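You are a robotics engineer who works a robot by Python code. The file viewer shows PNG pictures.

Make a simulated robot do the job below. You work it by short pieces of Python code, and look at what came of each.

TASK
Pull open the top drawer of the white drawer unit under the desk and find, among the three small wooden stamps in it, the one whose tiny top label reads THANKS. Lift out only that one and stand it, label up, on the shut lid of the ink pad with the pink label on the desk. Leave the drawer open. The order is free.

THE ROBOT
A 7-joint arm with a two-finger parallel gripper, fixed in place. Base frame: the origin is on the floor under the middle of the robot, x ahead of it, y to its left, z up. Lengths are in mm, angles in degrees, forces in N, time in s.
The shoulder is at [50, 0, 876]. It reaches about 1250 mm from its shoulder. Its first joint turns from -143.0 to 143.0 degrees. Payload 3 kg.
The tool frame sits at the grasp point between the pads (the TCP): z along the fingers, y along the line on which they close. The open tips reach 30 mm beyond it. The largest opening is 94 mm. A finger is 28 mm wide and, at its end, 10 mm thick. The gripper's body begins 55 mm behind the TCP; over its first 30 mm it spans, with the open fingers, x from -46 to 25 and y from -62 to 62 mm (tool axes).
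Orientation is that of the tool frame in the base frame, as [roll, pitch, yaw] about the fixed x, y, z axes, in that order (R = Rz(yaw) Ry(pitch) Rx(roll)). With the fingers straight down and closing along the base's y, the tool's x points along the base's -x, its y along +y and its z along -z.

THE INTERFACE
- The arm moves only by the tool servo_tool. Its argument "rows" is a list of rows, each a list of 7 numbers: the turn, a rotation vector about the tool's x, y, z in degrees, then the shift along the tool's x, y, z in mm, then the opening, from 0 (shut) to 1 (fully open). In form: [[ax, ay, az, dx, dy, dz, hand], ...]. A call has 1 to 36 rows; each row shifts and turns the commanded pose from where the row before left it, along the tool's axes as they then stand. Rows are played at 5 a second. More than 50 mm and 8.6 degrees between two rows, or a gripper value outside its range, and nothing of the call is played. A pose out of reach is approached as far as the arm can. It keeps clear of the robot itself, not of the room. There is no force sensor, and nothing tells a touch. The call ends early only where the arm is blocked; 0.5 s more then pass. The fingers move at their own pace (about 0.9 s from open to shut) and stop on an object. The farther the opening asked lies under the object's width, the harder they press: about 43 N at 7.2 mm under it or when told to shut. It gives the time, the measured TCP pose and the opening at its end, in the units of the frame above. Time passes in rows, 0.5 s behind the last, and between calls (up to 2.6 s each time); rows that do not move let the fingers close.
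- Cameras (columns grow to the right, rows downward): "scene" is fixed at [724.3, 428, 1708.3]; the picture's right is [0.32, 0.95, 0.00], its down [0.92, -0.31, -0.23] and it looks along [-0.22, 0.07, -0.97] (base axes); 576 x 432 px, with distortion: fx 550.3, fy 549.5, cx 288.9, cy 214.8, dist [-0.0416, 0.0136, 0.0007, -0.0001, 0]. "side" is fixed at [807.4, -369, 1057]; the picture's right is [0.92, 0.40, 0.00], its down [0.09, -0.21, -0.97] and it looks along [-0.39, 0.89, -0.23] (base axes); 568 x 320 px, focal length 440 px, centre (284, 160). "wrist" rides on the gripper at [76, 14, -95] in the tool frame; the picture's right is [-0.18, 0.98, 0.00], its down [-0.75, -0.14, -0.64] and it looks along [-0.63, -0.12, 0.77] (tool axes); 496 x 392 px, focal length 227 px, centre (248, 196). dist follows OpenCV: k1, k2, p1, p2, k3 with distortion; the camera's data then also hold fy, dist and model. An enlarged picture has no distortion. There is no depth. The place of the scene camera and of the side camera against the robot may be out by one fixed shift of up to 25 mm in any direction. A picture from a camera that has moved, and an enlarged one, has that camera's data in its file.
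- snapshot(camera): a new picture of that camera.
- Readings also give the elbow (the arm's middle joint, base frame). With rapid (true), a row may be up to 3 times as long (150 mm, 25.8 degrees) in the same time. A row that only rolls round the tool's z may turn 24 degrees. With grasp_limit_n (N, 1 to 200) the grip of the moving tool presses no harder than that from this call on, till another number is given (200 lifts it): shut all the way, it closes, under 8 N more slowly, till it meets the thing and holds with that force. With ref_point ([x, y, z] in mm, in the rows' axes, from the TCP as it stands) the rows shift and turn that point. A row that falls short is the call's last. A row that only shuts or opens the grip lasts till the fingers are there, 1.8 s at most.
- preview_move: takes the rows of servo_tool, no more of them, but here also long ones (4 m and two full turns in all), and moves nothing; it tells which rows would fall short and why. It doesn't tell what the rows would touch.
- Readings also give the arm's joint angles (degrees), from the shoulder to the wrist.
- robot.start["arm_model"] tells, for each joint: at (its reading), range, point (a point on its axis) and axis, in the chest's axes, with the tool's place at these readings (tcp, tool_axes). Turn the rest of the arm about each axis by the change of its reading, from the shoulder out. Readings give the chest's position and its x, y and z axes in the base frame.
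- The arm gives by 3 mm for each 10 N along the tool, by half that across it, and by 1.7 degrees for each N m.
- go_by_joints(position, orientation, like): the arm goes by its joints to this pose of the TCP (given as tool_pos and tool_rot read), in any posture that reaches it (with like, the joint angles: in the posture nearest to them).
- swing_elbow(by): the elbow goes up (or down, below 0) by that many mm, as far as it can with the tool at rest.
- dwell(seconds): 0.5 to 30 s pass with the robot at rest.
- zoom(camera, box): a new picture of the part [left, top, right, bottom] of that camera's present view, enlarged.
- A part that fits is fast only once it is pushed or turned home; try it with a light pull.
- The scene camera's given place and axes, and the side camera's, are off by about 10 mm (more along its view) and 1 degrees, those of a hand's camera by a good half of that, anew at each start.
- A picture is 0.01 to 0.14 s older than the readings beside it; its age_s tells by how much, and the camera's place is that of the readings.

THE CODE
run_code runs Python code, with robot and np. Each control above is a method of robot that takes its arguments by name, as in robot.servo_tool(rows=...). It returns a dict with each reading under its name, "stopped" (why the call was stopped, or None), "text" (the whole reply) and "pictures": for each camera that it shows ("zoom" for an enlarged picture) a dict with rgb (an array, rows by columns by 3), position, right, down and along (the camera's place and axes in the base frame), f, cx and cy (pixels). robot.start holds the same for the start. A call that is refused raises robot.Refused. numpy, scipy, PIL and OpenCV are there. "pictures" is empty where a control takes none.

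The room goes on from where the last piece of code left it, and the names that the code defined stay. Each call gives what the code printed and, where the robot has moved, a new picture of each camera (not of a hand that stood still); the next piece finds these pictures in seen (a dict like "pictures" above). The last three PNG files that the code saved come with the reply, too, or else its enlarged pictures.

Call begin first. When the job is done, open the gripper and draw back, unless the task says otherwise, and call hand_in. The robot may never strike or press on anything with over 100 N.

Request:
begin()

```text
The code runs in /workdir/runs/start0.
time: 0.0
tool_pos: [552.3, 63.9, 1034.9]
tool_rot: [-180.0, 0.1, 179.9]
grip_width: 94.0
joint angles: [-7.3, 5.0, 0.1, 26.4, -0.1, 19.8, 7.4]
elbow: [342.0, 38.0, 1446.8]
chest position: [0.1, 0.6, 961.4]
chest axes: [[1.0, 0.0004, -0.0001], [-0.0004, 1.0, 0.0], [0.0001, 0.0, 1.0]]
at 0 s; pictures: scene, wrist, side
```

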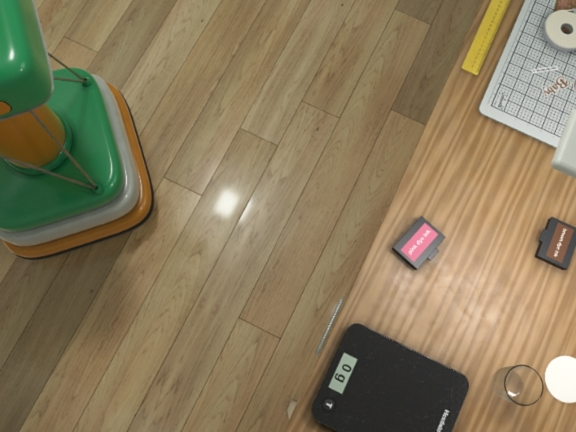

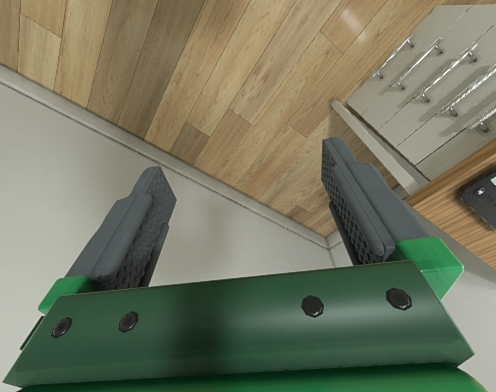

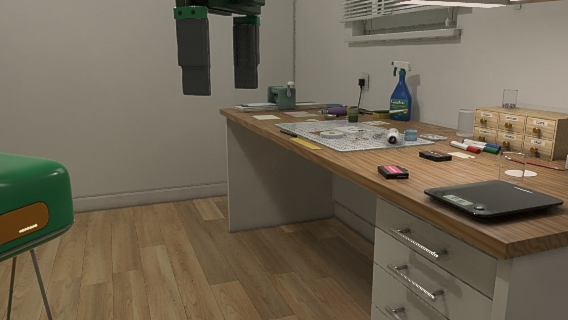

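```python
s=robot.start
for k,v in s.items():
    if k!='pictures': print(k,':',v)
for c,p in s['pictures'].items():
    print(c,{k:v for k,v in p.items() if k!='rgb'})
z1=robot.zoom(camera='side',box=[340,130,568,320])
z2=robot.zoom(camera='scene',box=[280,180,576,432])
z3=robot.zoom(camera='wrist',box=[310,0,496,230])
print(z1['pictures'].keys())
```

```text
stopped : None
text : time: 0.0
tool_pos: [552.3, 63.9, 1034.9]
tool_rot: [-180.0, 0.1, 179.9]
grip_width: 94.0
joint angles: [-7.3, 5.0, 0.1, 26.4, -0.1, 19.8, 7.4]
elbow: [342.0, 38.0, 1446.8]
chest position: [0.1, 0.6, 961.4]
chest axes: [[1.0, 0.0004, -0.0001], [-0.0004, 1.0, 0.0], [0.0001, 0.0, 1.0]]
time : 0.0
tool_pos : [552.3, 63.9, 1034.9]
tool_rot : [-180.0, 0.1, 179.9]
grip_width : 94.0
joint angles : [-7.3, 5.0, 0.1, 26.4, -0.1, 19.8, 7.4]
elbow : [342.0, 38.0, 1446.8]
chest position : [0.1, 0.6, 961.4]
chest axes : [[1.0, 0.0004, -0.0001], [-0.0004, 1.0, 0.0], [0.0001, 0.0, 1.0]]
arm_model : {'at': [-7.35, 5.0, 0.05, 26.39, -0.12, 19.83, 7.36], 'range': [[-141.0, 141.0], [-24.0, 37.0], [-36.0, 36.0], [-17.0, 37.0], [-164.0, 164.0], [-39.0, 39.0], [-172.0, 172.0]], 'point': [[49.9, 0.0, -84.8], [71.1, 2.7, 162.3], [113.0, 8.0, 320.4], [343.8, 37.3, 485.9], [413.7, 46.4, 444.3], [551.9, 64.3, 269.2], [551.9, 64.3, 209.2]], 'axis': [[0.0001, 0.0, -1.0], [-0.3837, 2.9754, 0.0001], [1.9161, 0.2471, -0.5171], [-0.5096, 3.9674, 0.0074], [0.8542, 0.1107, -0.508], [-0.3855, 2.9751, 0.0], [-0.0001, 0.0, -1.0]], 'slides': [False, False, False, False, False, False, False], 'tcp': [551.9, 64.3, 74.2], 'tool_axes': [[-1.0, -0.0004, 0.0001], [-0.0004, 1.0, 0.0], [-0.0001, 0.0, -1.0]]}
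scene {'position': array([ 724.3,  428. , 1708.3]), 'right': array([0.3172, 0.9484, 0.    ]), 'down': array([ 0.9226, -0.3086, -0.2317]), 'along': array([-0.2197,  0.0735, -0.9728]), 'f': 550.3, 'cx': 288.9, 'cy': 214.8, 'fy': 549.5, 'dist': array([-0.0416,  0.0136,  0.0007, -0.0001,  0.    ]), 'model': 'radial', 'age_s': 0.083}
wrist {'position': array([ 474.7,   78.5, 1130.5]), 'right': array([1.835e-01, 9.831e-01, 5.000e-04]), 'down': array([ 0.7539, -0.1411,  0.6417]), 'along': array([ 0.6309, -0.1174, -0.7669]), 'f': 227.0, 'cx': 248.0, 'cy': 196.0, 'age_s': 0.047}
side {'position': array([ 807.4, -369. , 1057. ]), 'right': array([0.9179, 0.3969, 0.    ]), 'down': array([ 0.0926, -0.2141, -0.9724]), 'along': array([-0.3859,  0.8926, -0.2332]), 'f': 439.6, 'cx': 284.0, 'cy': 160.0, 'age_s': 0.053}
dict_keys(['zoom'])
at 0 s; pictures: 002_zoom.png, 003_zoom.png, 004_zoom.png
```

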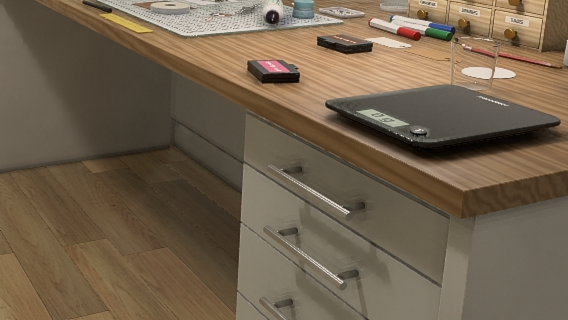

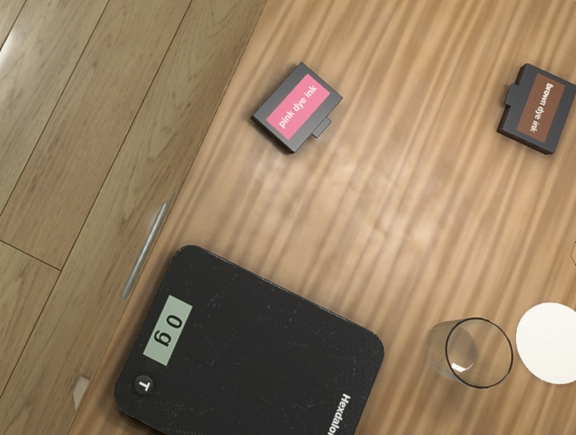

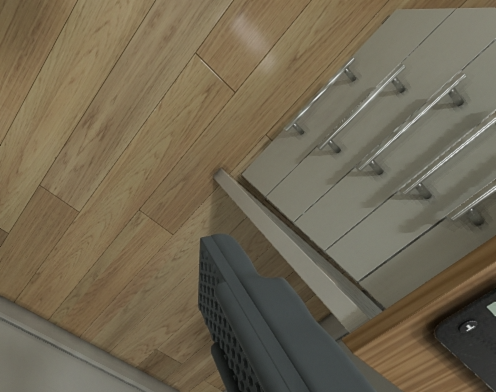

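```python
import cv2
from PIL import Image, ImageDraw
from scipy.spatial.transform import Rotation as Rot
np.set_printoptions(precision=2,suppress=True,linewidth=150)
def ray(p,u,v):
    if 'dist' in p and p.get('dist') is not None:
        K=np.array([[p['f'],0,p['cx']],[0,p.get('fy',p['f']),p['cy']],[0,0,1.]])
        x,y=cv2.undistortPoints(np.array([[[u,v]]],float),K,np.array(p['dist'],float))[0,0]
    else:
        x=(u-p['cx'])/p['f'];y=(v-p['cy'])/p.get('fy',p['f'])
    d=np.array(p['along'])+x*np.array(p['right'])+y*np.array(p['down'])
    return np.array(p['position'],float),d/np.linalg.norm(d)
def proj(p,X):
    d=np.array(X,float)-p['position']
    c=np.array([d@p['right'],d@p['down'],d@p['along']])
    x,y=c[0]/c[2],c[1]/c[2]
    if 'dist' in p and p.get('dist') is not None:
        k1,k2,p1,p2,k3=p['dist'];r2=x*x+y*y;s=1+k1*r2+k2*r2*r2+k3*r2**3
        x,y=x*s+2*p1*x*y+p2*(r2+2*x*x),y*s+p1*(r2+2*y*y)+2*p2*x*y
    return np.array([p['cx']+p['f']*x,p['cy']+p.get('fy',p['f'])*y])
def tri(obs):
    A=np.zeros((3,3));b=np.zeros(3);rs=[ray(*o) for o in obs]
    for o,d in rs:
        M=np.eye(3)-np.outer(d,d);A+=M;b+=M@o
    X=np.linalg.solve(A,b)
    return X,np.array([np.linalg.norm(np.cross(X-o,d)) for o,d in rs])
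def onz(p,u,v,z):
    o,d=ray(p,u,v);return o+d*(z-o[2])/d[2]
Z1,Z2,Z3=[z['pictures']['zoom'] for z in (z1,z2,z3)]
P0=s['pictures']
print('pad',tri([(Z1,272,66),(Z2,298,107)]))
print('brown',tri([(Z1,345,40),(Z2,540,107)]))
print('T btn',tri([(Z1,419,130),(Z2,143,385),(Z3,468,327)]))
print('handle far end',tri([(Z1,269,166),(Z2,165,204)]))
print('handle near end',tri([(Z1,349,212),(Z2,125,297)]))
print('handle near end w',tri([(Z1,349,212),(Z3,450,221)]))
print('h2 near end w',tri([(Z1,343,283),(Z3,401,193)]))
for uv in [(487,0),(400,188),(290,430)]:
    print(onz(P0['scene'],*uv,750))
```

```text
pad (array([634.66, 694.44, 783.53]), array([2.32, 2.32]))
brown (array([714.05, 926.03, 781.62]), array([4.65, 4.65]))
T btn (array([830.49, 462.25, 789.66]), array([2.7 , 4.51, 6.26]))
handle far end (array([670.65, 544.93, 688.94]), array([5.89, 5.89]))
handle near end (array([762.36, 473.76, 675.54]), array([7.18, 7.18]))
handle near end w (array([767.54, 516.45, 656.54]), array([0.14, 0.14]))
h2 near end w (array([767.3 , 516.76, 559.86]), array([0.97, 0.97]))
[ 213.99 1016.4   750.  ]
[524.31 707.5  750.  ]
[854.16 386.5  750.  ]
at 0 s; pictures: none, as the robot has not moved
```

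```python
def RfromRPY(r): return Rot.from_euler('xyz',r,degrees=True).as_matrix()
class St: pass
S=St(); S.p=np.array(s['tool_pos'],float); S.R=RfromRPY(s['tool_rot']); S.g=1.0; S.last=s
def mkrows(p0,R0,p1,R1,g,step=35,astep=6):
    rv=Rot.from_matrix(R0.T@R1).as_rotvec(degrees=True)
    n=int(max(1,np.ceil(np.linalg.norm(p1-p0)/step),np.ceil(np.linalg.norm(rv)/astep)))
    rows=[];R=R0.copy();dR=Rot.from_rotvec(rv/n,degrees=True).as_matrix()
    for i in range(n):
        rows.append([float(a) for a in list(rv/n)+list(R.T@((p1-p0)/n))+[g]]);R=R@dR
    return rows
def rep(r):
    print('t',r.get('time'),'pos',r['tool_pos'],'rot',r['tool_rot'],'w',r['grip_width'],'q',r['joint angles'],'elb',r['elbow'],'stopped',r['stopped'])
def sync(r=None):
    r=r or S.last
    S.p=np.array(r['tool_pos'],float);S.R=RfromRPY(r['tool_rot'])
def move(p=None,R=None,g=None,step=35,astep=6,**kw):
    p=S.p if p is None else np.array(p,float);R=S.R if R is None else R;g=S.g if g is None else g
    rows=mkrows(S.p,S.R,p,R,g,step,astep)
    for i in range(0,len(rows),36):
        r=robot.servo_tool(rows=rows[i:i+36],**kw);S.last=r
        if r['stopped']:
            rep(r);print(r['text']);sync(r);S.g=g;return r
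    S.p=p.copy();S.R=R.copy();S.g=g
    rep(r)
    e=np.array(r['tool_pos'])-p;ea=Rot.from_matrix(RfromRPY(r['tool_rot'])@R.T).as_rotvec(degrees=True)
    print('   err',e,ea)
    return r
def prev(way):
    p,R=S.p,S.R;rows=[]
    for p1,R1 in way:
        p1=np.array(p1,float)
        rows+=mkrows(p,R,p1,R1,S.g,step=100,astep=20);p,R=p1,R1
    r=robot.preview_move(rows=rows);print(len(rows),r['text']);return r
def frame(z,y):
    z=np.array(z,float);z/=np.linalg.norm(z);y=np.array(y,float);y-=z*(y@z);y/=np.linalg.norm(y)
    return np.column_stack([np.cross(y,z),y,z])
nn=np.array([1,1,0])/2**.5; tt=np.array([-1,1,0])/2**.5; up=np.array([0,0,1.])
Rv=frame(nn*np.sin(np.radians(25))-up*np.cos(np.radians(25)),tt)
print(Rv)
prev([([560,360,820],Rv)])
```

```text
[[-0.64 -0.71  0.3 ]
 [-0.64  0.71  0.3 ]
 [-0.42  0.   -0.91]]
4 every row is in reach
at 0 s; pictures: scene, wrist, side
```

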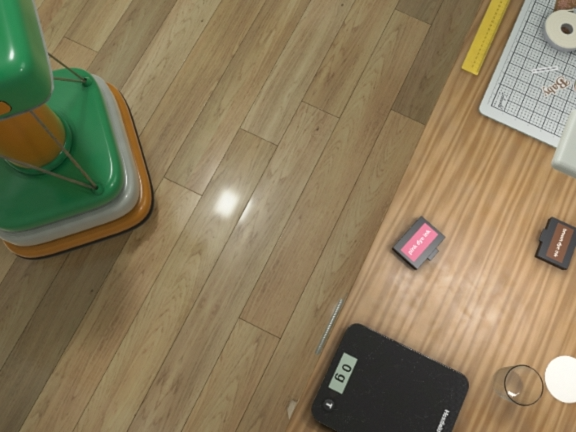

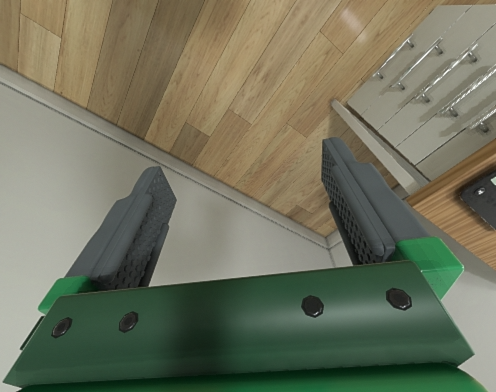

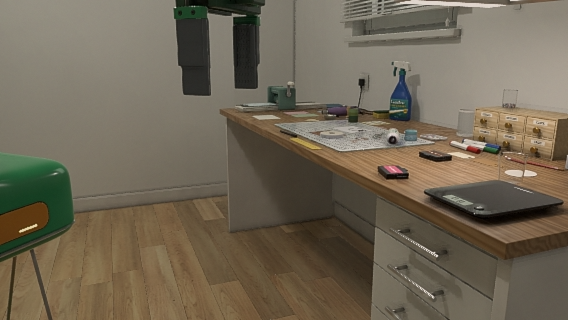

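```python
r=move([560,360,820],Rv)
V1=r['pictures']
print(V1.keys())
```

```text
t 2.7 pos [557.6, 359.5, 820.4] rot [179.9, 24.5, -134.8] w 94.0 q [-35.0, 12.2, 4.3, 30.1, -7.3, -0.2, -9.5] elb [412.8, 212.7, 1285.3] stopped None
   err [-2.4 -0.5  0.4] [-0.29  0.42  0.24]
dict_keys([])
at 3 s; pictures: scene, wrist, side
```

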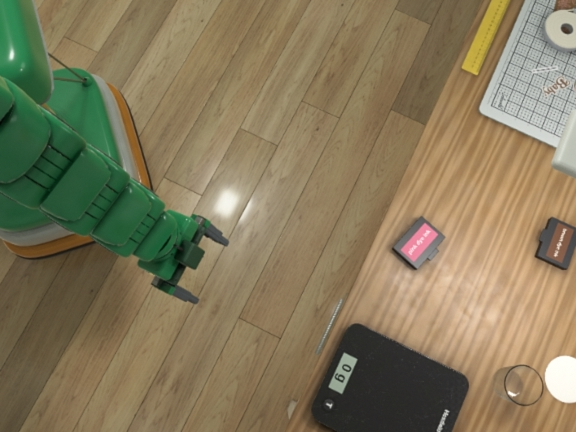

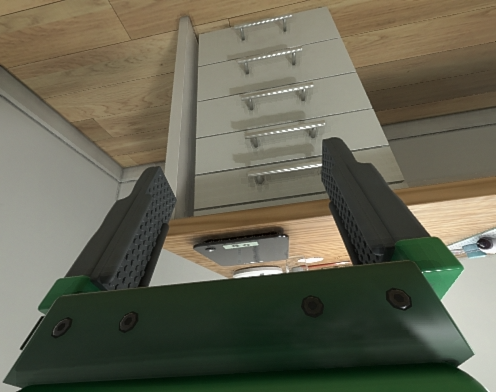

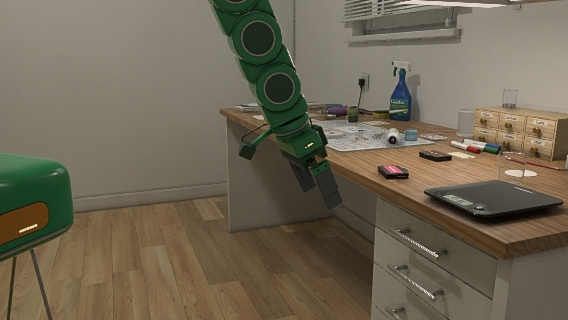

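```python
def zm(cam,box):
    return robot.zoom(camera=cam,box=box)['pictures']['zoom']
def save(p,name,scale=1):
    im=Image.fromarray(np.asarray(p['rgb']).astype(np.uint8))
    if scale!=1: im=im.resize((int(im.width*scale),int(im.height*scale)),Image.LANCZOS)
    im.save(name)
V1=seen
A1=zm('wrist',[200,100,360,226])
Rv2=frame(nn*np.sin(np.radians(45))-up*np.cos(np.radians(45)),tt)
r=move(np.array([610,410,720])+tt*30,Rv2)
```

```text
t 4.0 pos [585.6, 432.6, 719.8] rot [-179.9, 44.8, -134.8] w 94.0 q [-39.0, 17.9, 6.2, 30.4, -9.4, -13.1, -9.4] elb [448.6, 256.0, 1156.4] stopped None
   err [-3.19  1.39 -0.2 ] [-0.19  0.09  0.13]
at 4 s; pictures: scene, wrist, side, 009_zoom.png
```

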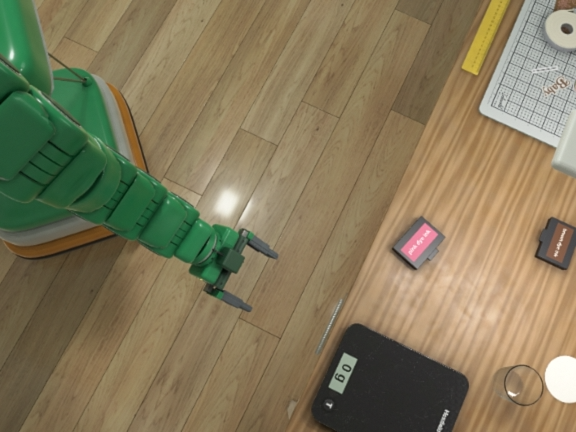

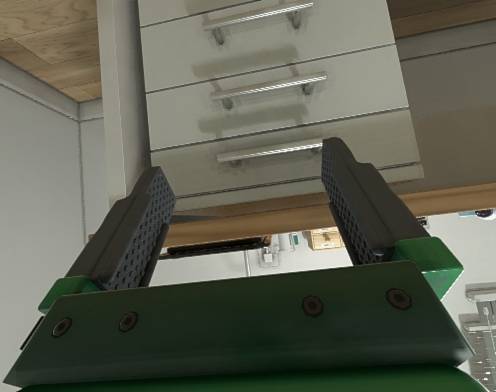

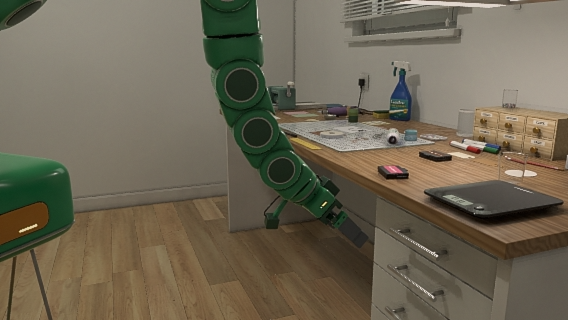

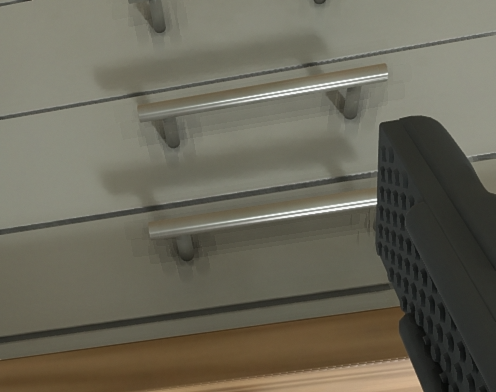

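```python
V2=seen
A2=zm('wrist',[200,70,360,196])
r=move(np.array([620,420,730])+tt*110,Rv2)
V3=robot.snapshot(camera='wrist')['pictures']
A3=zm('wrist',[130,80,310,222])
```

```text
t 5.1 pos [539.9, 497.8, 728.9] rot [-179.9, 44.8, -134.7] w 94.0 q [-47.6, 17.7, 4.3, 30.1, 1.0, -12.8, -7.6] elb [392.3, 324.6, 1164.5] stopped None
   err [-2.32  0.02 -1.1 ] [-0.19  0.09  0.23]
at 5 s; pictures: scene, wrist, side, 012_zoom.png, 015_zoom.png
```

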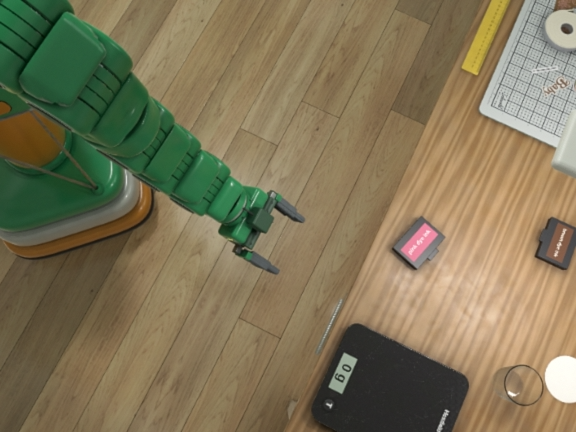

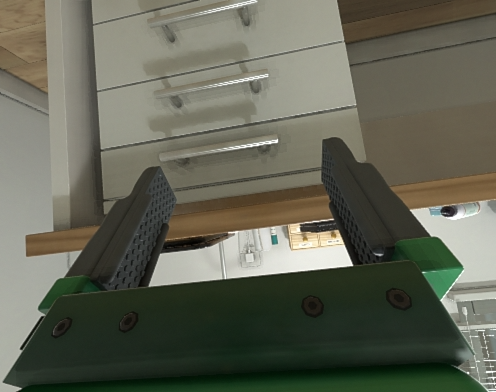

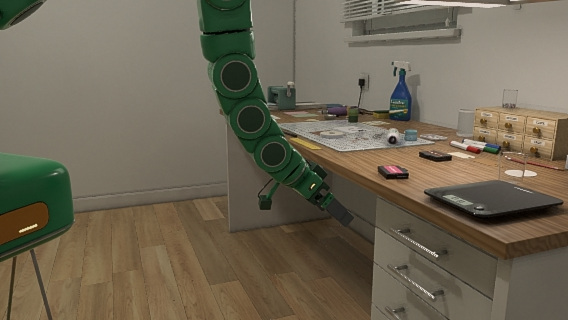

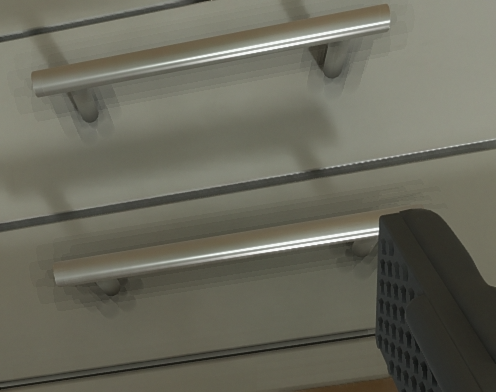

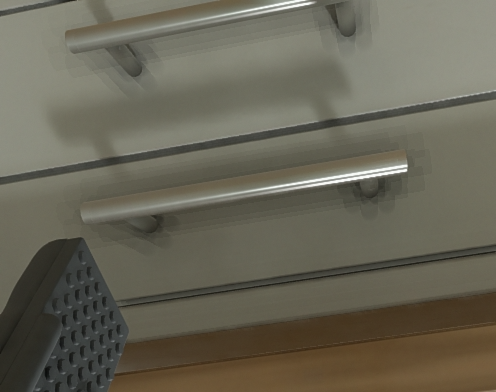

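```python
def nt(X): X=np.array(X);return np.array([X@nn,X@tt,X[2]])
def T(name,obs):
    X,e=tri(obs);print(name,X,'nt',nt(X),'res',e);return X
h1a=T('h1 near',[(A1,149.5,232),(A2,55,274),(A3,82,212)])
h2a=T('h2 near',[(A1,139,112),(A2,33,84),(A3,66,41)])
h2b=T('h2 far',[(A1,387,72),(A2,389,17)])
T('h1 post near',[(A1,185,253),(A2,110,287),(A3,148,225)])
T('h2 post near',[(A1,172,141),(A2,90,115),(A3,134,69)])
T('h2 post far',[(A1,351,112),(A2,333,69),(A3,347,29)])
w1,w2,w3=V1['wrist'],V2['wrist'],V3['wrist']
T('corner d1/d2 far',[(w2,409,107),(w3,356,105)])
T('corner d2/d3 far',[(w1,371,104),(w2,395,42),(w3,345,40)])
T('corner d1/d2 near',[(w1,195,174),(w2,150,151),(w3,101,150)])
T('corner d2/d3 near',[(w1,196,138),(w2,146,93),(w3,97,91)])
T('corner d3/d4 near',[(w1,197,101),(w2,140,27),(w3,93,25)])
h1b=onz(A3,407,162,h1a[2]);print(h1b,nt(h1b))
o,d=ray(A3,407,162); h1b=o+d*((h1a-o)@nn)/(d@nn);print(h1b,nt(h1b))
```

```text
h1 near [771.83 530.24 639.6 ] nt [ 920.7  -170.83  639.6 ] res [2.82 0.22 2.61]
h2 near [768.88 528.97 545.04] nt [ 917.72 -169.64  545.04] res [2.32 0.32 2.  ]
h2 far [656.69 661.42 538.02] nt [932.05   3.35 538.02] res [0.73 0.73]
h1 post near [783.29 569.79 640.33] nt [ 956.77 -150.97  640.33] res [0.74 0.28 1.02]
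h2 post near [785.57 572.37 542.79] nt [ 960.21 -150.75  542.79] res [0.59 0.73 1.23]
h2 post far [693.04 664.28 543.88] nt [959.77 -20.33 543.88] res [0.74 0.54 0.91]
corner d1/d2 far [589.18 762.17 598.83] nt [955.55 122.32 598.83] res [0.53 0.53]
corner d2/d3 far [587.69 755.01 495.95] nt [949.43 118.32 495.95] res [4.4  0.89 4.03]
corner d1/d2 near [884.35 467.9  596.95] nt [ 956.19 -294.48  596.95] res [1.35 1.28 0.93]
corner d2/d3 near [888.   469.72 488.89] nt [ 960.06 -295.77  488.89] res [1.9  0.03 1.93]
corner d3/d4 near [888.95 470.27 359.64] nt [ 961.12 -296.05  359.64] res [1.59 0.59 1.01]
[652.63 652.75 639.6 ] [923.04   0.09 639.6 ]
[651.06 651.01 640.38] [920.7   -0.03 640.38]
at 5 s; pictures: none, as the robot has not moved
```

```python
# desk edges: lines parallel to tt seen in the views; intersect planes
def line_nz(obs):
    A=[];b=[]
    for p,u,v in obs:
        o,d=ray(p,u,v);o=nt(o);d=nt(d);m=np.array([-d[2],d[0]]);m/=np.linalg.norm(m)
        A.append(m);b.append(m@o[[0,2]])
    x=np.linalg.lstsq(np.array(A),np.array(b),rcond=None)[0];return x,np.array(A)@x-b
print('desk top edge',line_nz([(w1,250,221),(w2,250,237),(w3,250,228.5)]))
print('drawer top',line_nz([(A1,250,301),(A2,250,356),(A3,250,283)]))
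print('desk lower edge',line_nz([(A1,250,330),(A3,250,345)]))
print('scene edge',[nt(onz(P0['scene'],*uv,750)) for uv in [(487,0),(400,188),(290,430)]])
def W(n,t,z): return nn*n+tt*t+up*z
def Rh(tilt,sgn):
    a=np.radians(tilt);z=nn*np.cos(a)-up*np.sin(a);y=(up*np.cos(a)+nn*np.sin(a))*sgn
    return frame(z,y)
for sgn in (1,-1):
  for tilt in (0,10,20):
    R=Rh(tilt,sgn);print(sgn,tilt,'toolx',R[:,0])
    prev([(W(800,-85,645),R),(W(910,-85,642),R),(W(600,-85,642),R)])
save(w1,'a.png',2.5);save(w3,'b.png',2.5)
```

```text
desk top edge (array([872.23, 755.53]), array([-0.04, -0.45,  0.49]))
drawer top (array([948.77, 686.46]), array([-0.39, -2.12,  2.5 ]))
desk lower edge (array([914.35, 720.64]), array([0., 0.]))
scene edge [array([870.02, 567.39, 750.  ]), array([871.03, 129.53, 750.  ]), array([ 877.28, -330.68,  750.  ])]
1 0 toolx [-0.71  0.71  0.  ]
11 every row is in reach
1 10 toolx [-0.71  0.71  0.  ]
11 every row is in reach
1 20 toolx [-0.71  0.71  0.  ]
11 every row is in reach
-1 0 toolx [ 0.71 -0.71  0.  ]
11 every row is in reach
-1 10 toolx [ 0.71 -0.71  0.  ]
11 every row is in reach
-1 20 toolx [ 0.71 -0.71  0.  ]
11 every row is in reach
at 5 s; pictures: scene, wrist, side, a.png, b.png
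```

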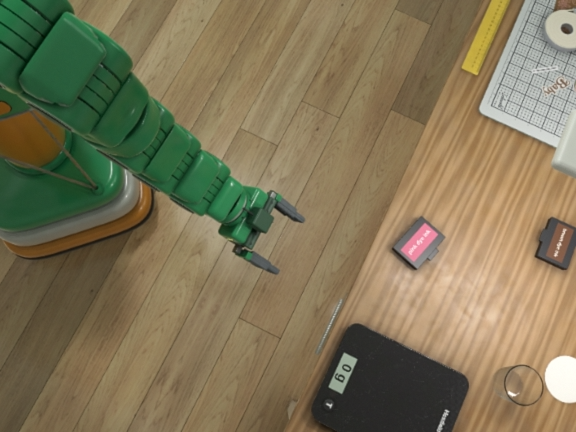

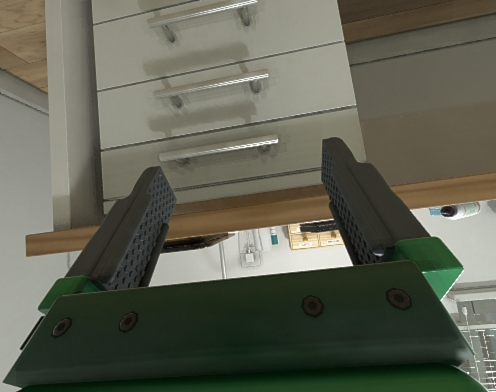

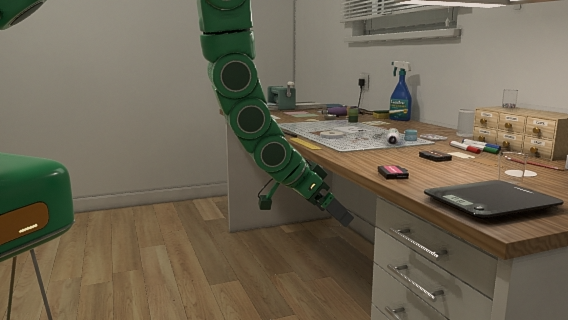

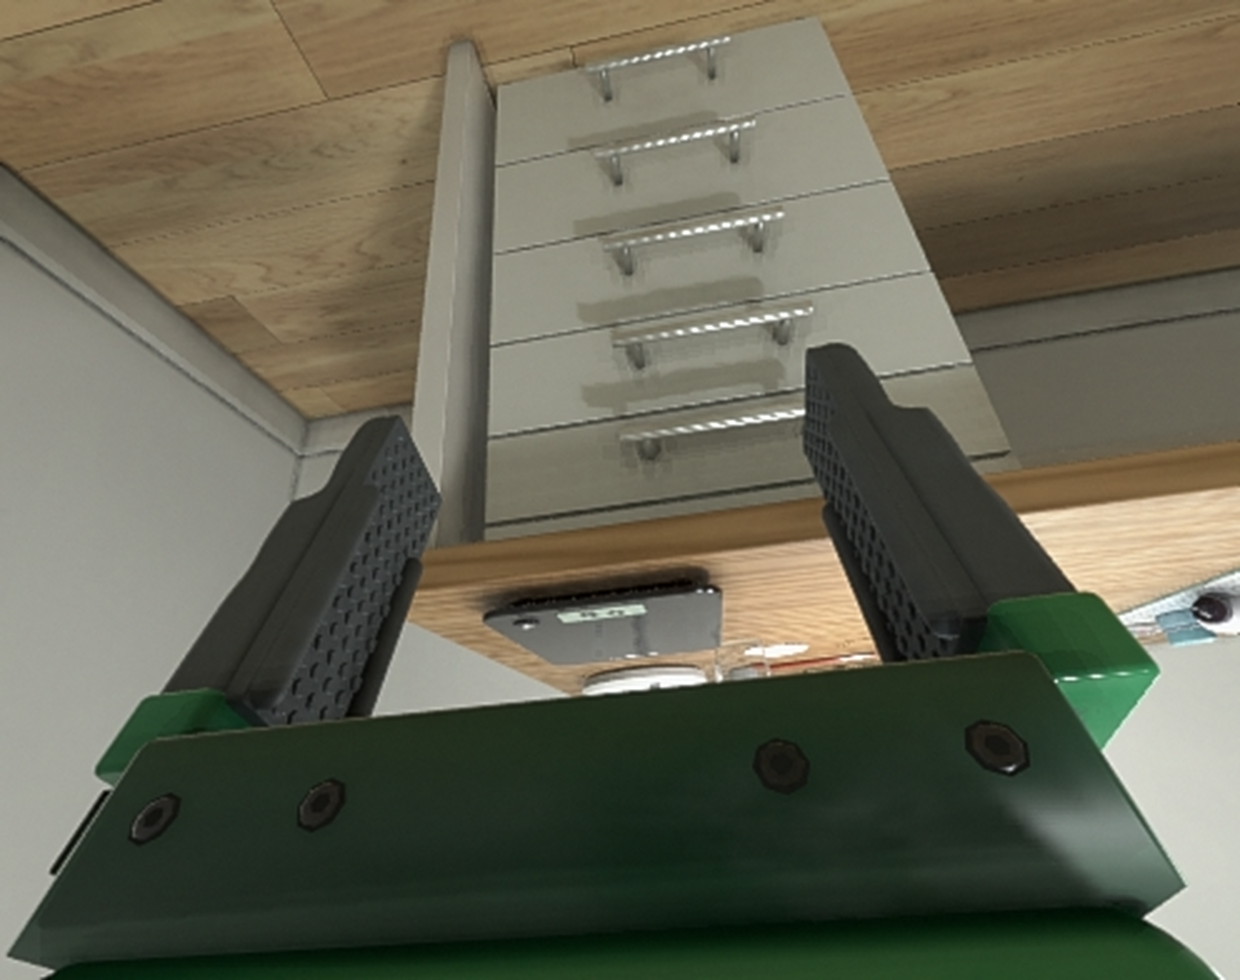

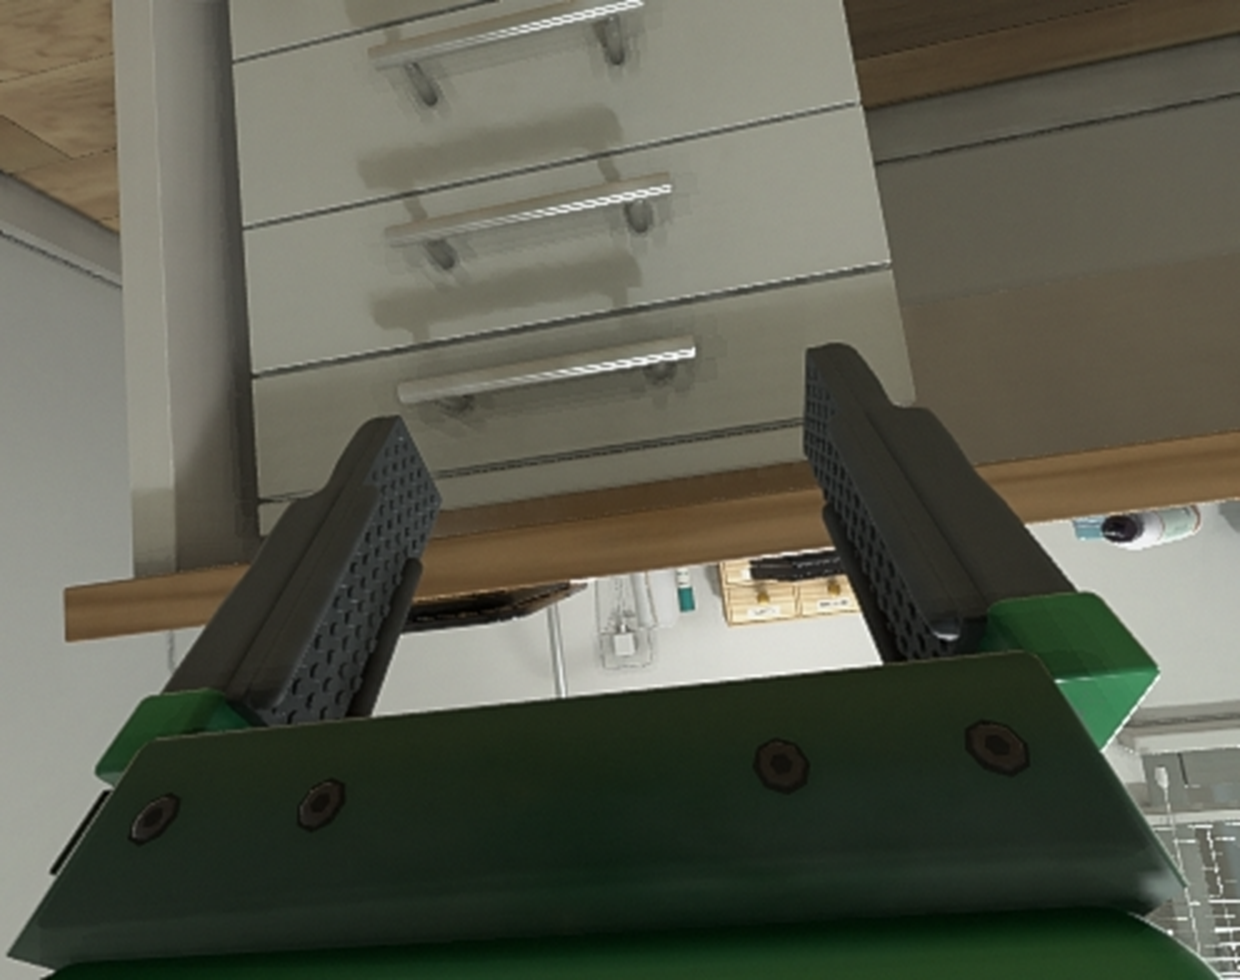

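```python
Rg=Rh(3,1)
r=move(W(760,-40,660),Rg,g=1.0)
r=move(W(810,-85,642),Rg,g=1.0)
V4=robot.snapshot(camera='wrist')['pictures']
save(V4['wrist'],'a.png',2.5)
print(nt(r['tool_pos']))
```

```text
t 8.9 pos [564.3, 510.8, 660.2] rot [93.0, 0.2, 135.3] w 94.0 q [-65.2, 27.4, 28.5, 27.2, -36.2, -31.6, 76.1] elb [417.9, 272.1, 934.7] stopped None
   err [-1.39  1.68  0.2 ] [-0.14 -0.14  0.3 ]
t 10.5 pos [630.5, 512.0, 642.3] rot [93.0, -0.2, 135.1] w 94.0 q [-67.2, 29.3, 27.0, 23.2, -31.7, -29.1, 87.9] elb [424.2, 289.6, 918.8] stopped None
   err [-2.36 -0.65  0.3 ] [0.14 0.14 0.1 ]
[807.87 -83.79 642.3 ]
at 10 s; pictures: scene, wrist, side, a.png
```

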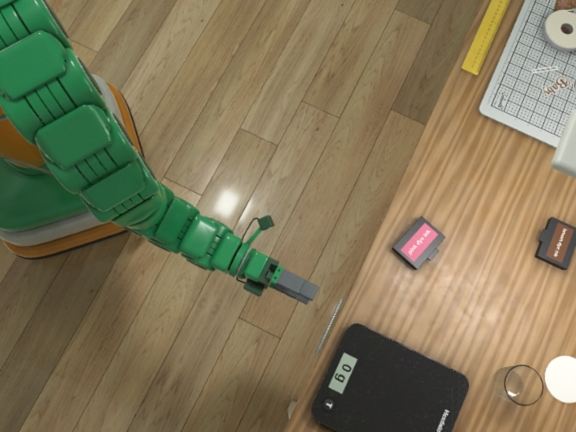

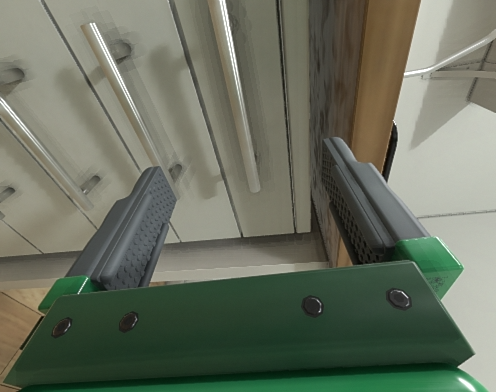

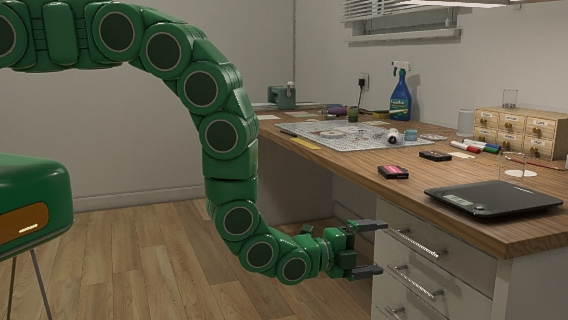

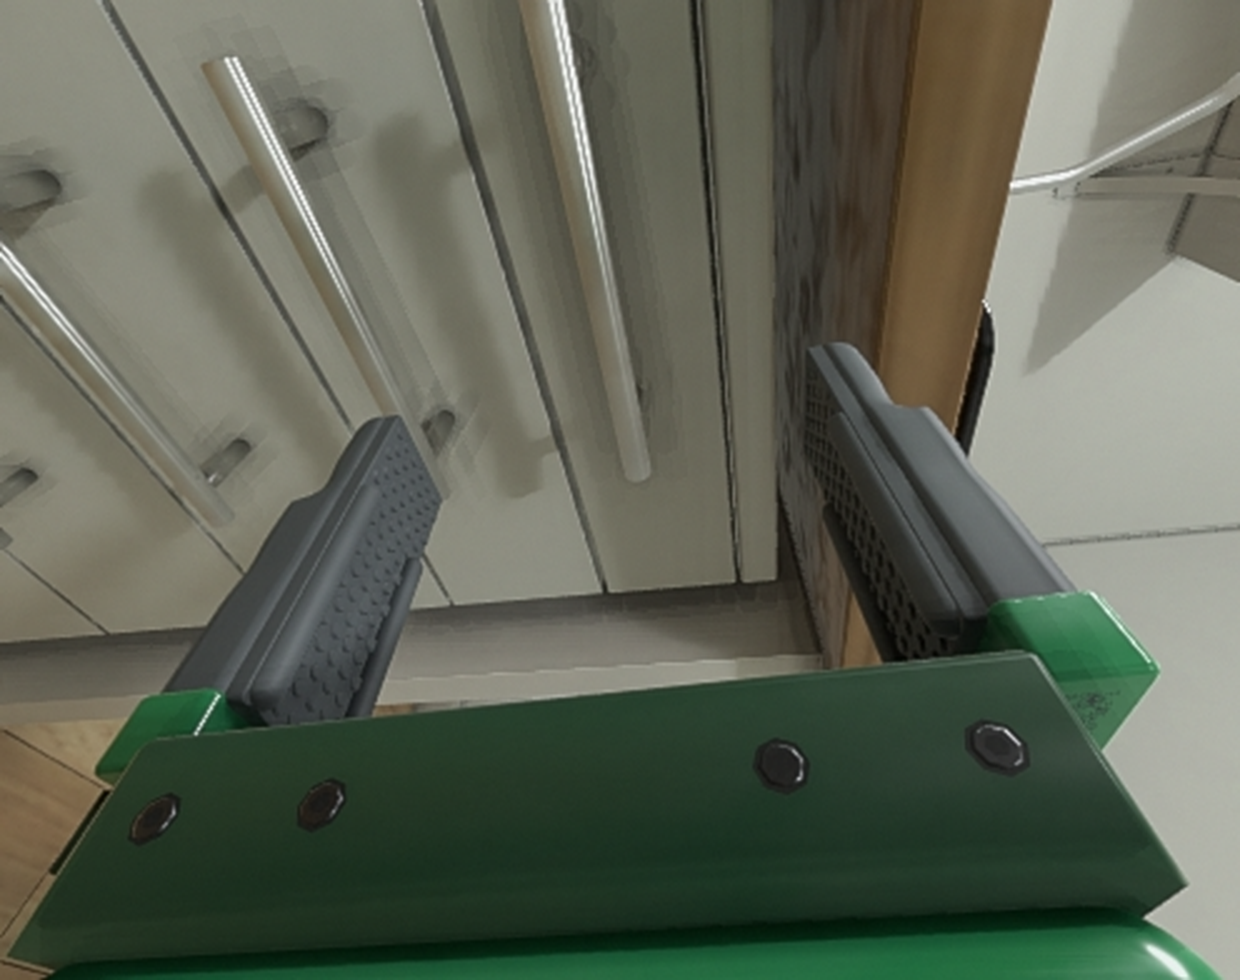

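```python
from scipy.optimize import least_squares
w4=V4['wrist']
rr=S.last;Rt=RfromRPY(rr['tool_rot']);pt=np.array(rr['tool_pos'])
print('cam in tool',Rt.T@(w4['position']-pt),Rt.T@w4['right'],Rt.T@w4['down'],Rt.T@w4['along'])
for y in(-47,47):
    for x in (14,-14):
        print(x,y,proj(w4,pt+Rt@np.array([x,y,30])))
def corr(p,d):
    q=dict(p);C=np.column_stack([p['right'],p['down'],p['along']])
    q['position']=np.array(p['position'])+C@d[:3]
    C2=C@Rot.from_rotvec(d[3:6],degrees=True).as_matrix()
    q['right'],q['down'],q['along']=C2.T
    return q
k=2.5
tracks={
'h1n':[(A1,149.5,232),(A2,55,274),(A3,82,212),(w4,638/k,476/k)],
'h2n':[(A1,139,112),(A2,33,84),(A3,66,41)],
'h2f':[(A1,387,72),(A2,389,17),(w3,670/k,184/k),(w4,220/k,62/k)],
'p2n':[(A1,172,141),(A2,90,115),(A3,134,69),(w4,443/k,422/k)],
'p2f':[(A1,351,112),(A2,333,69),(A3,347,29),(w4,312/k,124/k)],
'c12n':[(w1,488/k,437/k),(w2,150,151),(w3,252/k,376/k),(w4,606/k,593/k)],
'c01n':[(w1,485/k,524/k),(w3,259/k,503/k),(w4,738/k,583/k)],
'c23n':[(w1,490/k,347/k),(w2,146,93),(w3,244/k,228/k),(w4,453/k,605/k)],
'c34n':[(w1,493/k,254/k),(w2,140,27),(w3,234/k,61/k)],
'c12f':[(w1,971/k,363/k),(w2,409,107),(w3,890/k,264/k)],
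'c23f':[(w1,930/k,271/k),(w2,395,42),(w3,860/k,102/k)],
}
def BA(tracks,extra=None):
    names=list(tracks);X0=np.array([tri(tracks[n])[0] for n in names])
    def f(x):
        d=x[:6];X=x[6:].reshape(-1,3);res=[]
        for n,Xi in zip(names,X):
            for p,u,v in tracks[n]:
                res+=list((proj(corr(p,d),Xi)-[u,v])*227/p['f']/0.6)
        res+=list(d[:3]/4)+list(d[3:]/0.6)
        if extra: res+=list(extra(d))
        return np.array(res)
    o=least_squares(f,np.r_[np.zeros(6),X0.ravel()],loss='soft_l1')
    print('delta',o.x[:6],'rms',np.sqrt(np.mean(o.fun**2)))
    return o.x[:6],dict(zip(names,o.x[6:].reshape(-1,3)))
dW,XX=BA(tracks)
for n in XX: print(n,nt(XX[n]),'nominal',nt(tri(tracks[n])[0]))
for y in(-47,47):
    for x in (14,-14):
        print(x,y,proj(corr(w4,dW),pt+Rt@np.array([x,y,30])))
F1=zm('wrist',[120,140,220,219]);F2=zm('wrist',[290,120,390,199])
```

```text
cam in tool [ 77.09  14.52 -94.3 ] [-0.18  0.98 -0.  ] [-0.75 -0.14 -0.64] [-0.63 -0.12  0.77]
14 -47 [169.98 158.17]
-14 -47 [185.88 192.27]
14 47 [323.2  132.13]
-14 47 [322.09 171.85]
delta [ 4.17 -4.86  4.45  0.34  0.28 -0.18] rms 0.6087097683875198
h1n [ 919.98 -163.38  634.76] nominal [ 927.66 -173.4   634.27]
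h2n [ 916.   -162.36  541.43] nominal [ 917.72 -169.64  545.04]
h2f [919.34   5.16 540.84] nominal [933.8    3.75 533.01]
p2n [ 956.88 -143.16  539.07] nominal [ 967.24 -152.42  534.33]
p2f [956.33 -14.81 539.91] nominal [972.47 -17.78 532.47]
c12n [ 958.36 -286.5   592.26] nominal [ 964.32 -299.91  590.88]
c01n [ 957.67 -286.1   677.62] nominal [ 963.67 -300.44  678.2 ]
c23n [ 960.35 -287.36  485.56] nominal [ 966.49 -300.    480.81]
c34n [ 964.16 -289.57  352.85] nominal [ 965.66 -297.99  355.06]
c12f [959.04 128.5  591.93] nominal [965.42 126.06 595.6 ]
c23f [964.32 131.11 482.25] nominal [974.09 130.28 481.52]
14 -47 [159.46 166.  ]
-14 -47 [176.76 200.4 ]
14 47 [317.22 140.34]
-14 47 [316.61 180.36]
at 10 s; pictures: 028_zoom.png, 029_zoom.png
```

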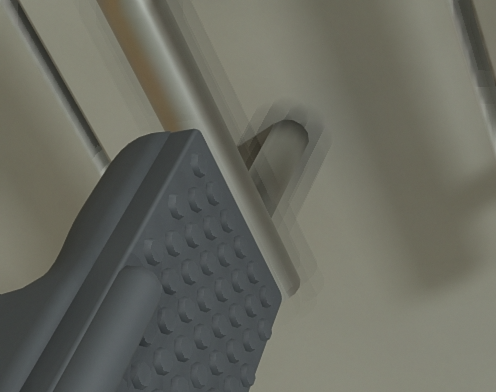

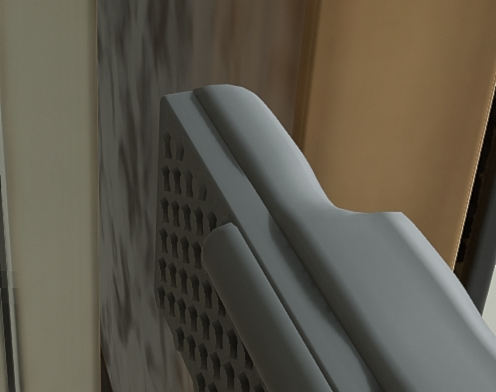

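```python
# nominal camera in tool frame, averaged
def toolcam():
    return dict(position=np.array([76.5,14.2,-94.8]),right=Rt.T@w4['right'],down=Rt.T@w4['down'],along=Rt.T@w4['along'],f=227.,cx=248.,cy=196.)
TC=toolcam();TC['position']=Rt.T@(w4['position']-pt)
def uvz(Z,base,u,v):
    o,d=ray(Z,u,v);return proj(base,o+d*100)
tips=[((14,-47,30),uvz(F1,w4,197,129)),((-14,-47,30),uvz(F1,w4,283,297)),((14,47,30),uvz(F2,w4,162,96)),((-14,47,30),uvz(F2,w4,156,300))]
print(tips)
def extra(d):
    c=corr(TC,d);return np.concatenate([(proj(c,X)-uv)/1.0 for X,uv in tips])
dW,XX=BA(tracks,extra)
print(extra(dW))
for n in XX: print(n,nt(XX[n]))
r=move(W(865,-80,637),Rg,g=0.55)
w5=robot.snapshot(camera='wrist')['pictures']['wrist'];save(w5,'a.png',2.5)
print(nt(r['tool_pos']))
```

```text
[((14, -47, 30), array([159.68, 166.01])), ((-14, -47, 30), array([177.02, 199.88])), ((14, 47, 30), array([322.68, 139.32])), ((-14, 47, 30), array([321.46, 180.46]))]
delta [ 2.34 -5.16  7.63  0.4   0.38  0.03] rms 0.6748911209148041
[ 0.3   0.29  0.64  1.5  -0.93  0.1  -0.81 -0.05]
h1n [ 922.43 -164.54  633.2 ]
h2n [ 917.77 -162.89  540.65]
h2f [920.79   3.93 540.49]
p2n [ 959.   -143.86  537.91]
p2f [957.92 -15.89 539.4 ]
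c12n [ 960.73 -287.16  590.58]
c01n [ 959.94 -287.07  675.62]
c23n [ 962.8  -287.66  484.03]
c34n [ 966.34 -289.16  351.75]
c12f [959.93 126.51 592.33]
c23f [965.51 129.76 482.82]
t 12.0 pos [663.8, 555.0, 637.0] rot [93.1, -0.2, 135.1] w 52.2 q [-68.4, 30.8, 22.8, 20.0, -22.6, -26.7, 94.9] elb [419.5, 336.3, 907.1] stopped None
   err [-4.42 -0.08  0.  ] [0.07 0.21 0.1 ]
[861.82 -76.93 637.  ]
at 12 s; pictures: scene, wrist, side, a.png
```

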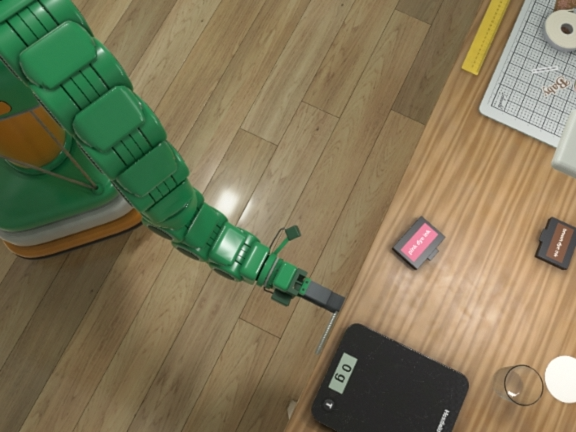

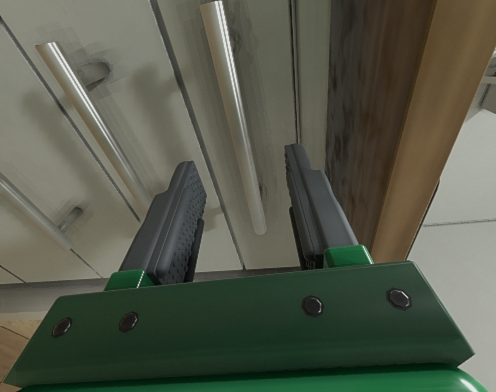

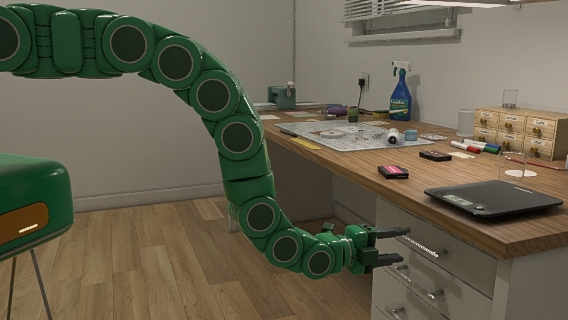

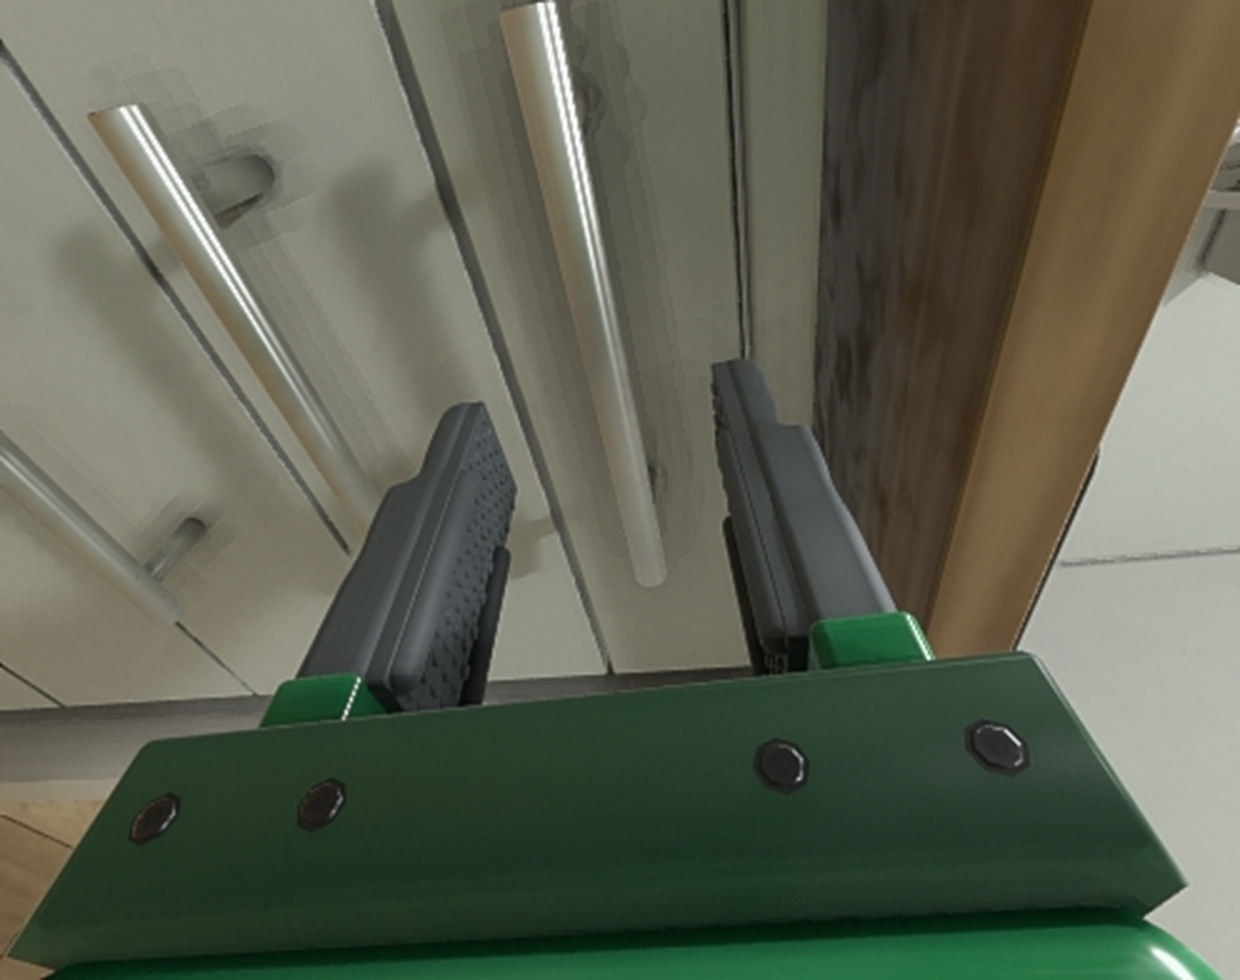

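```python
tracks['h1n'].append((w5,651/k,578/k))
tracks['h1f']=[(A3,407,162),(w5,529/k,8/k)]
tracks['h2f'].append((w5,116/k,111/k))
tracks['p2f'].append((w5,254/k,178/k))
tracks['c12n'].append((w5,611/k,672/k))
dW,XX=BA(tracks,extra)
for n in XX: print(n,nt(XX[n]))
```

```text
delta [ 2.26 -4.96  7.75  0.48  0.46 -0.1 ] rms 0.7394659770419529
h1n [ 921.36 -163.84  633.37]
h2n [ 917.   -162.44  541.08]
h2f [917.47   3.78 542.02]
p2n [ 957.99 -143.42  538.52]
p2f [953.28 -16.02 541.13]
c12n [ 960.67 -286.44  591.07]
c01n [ 959.46 -285.9   676.11]
c23n [ 962.26 -287.    484.7 ]
c34n [ 965.33 -288.54  352.98]
c12f [958.54 126.35 592.06]
c23f [963.86 129.38 482.84]
h1f [926.39   4.38 633.1 ]
at 12 s; pictures: none, as the robot has not moved
```

```python
r=move(W(915,-82,634.5),Rg,g=0.55,step=12)
print(nt(r['tool_pos']))
w6=robot.snapshot(camera='wrist')['pictures']['wrist'];save(w6,'a.png',2.5)
sz=zm('side',[330,190,470,290])
```

```text
t 14.0 pos [703.0, 589.1, 634.8] rot [93.1, -0.2, 135.1] w 52.2 q [-69.0, 32.6, 20.3, 16.4, -17.8, -23.6, 100.7] elb [418.4, 361.9, 889.1] stopped None
   err [-1.99  0.08  0.3 ] [0.07 0.21 0.1 ]
[913.65 -80.54 634.8 ]
at 14 s; pictures: scene, wrist, side, a.png
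```

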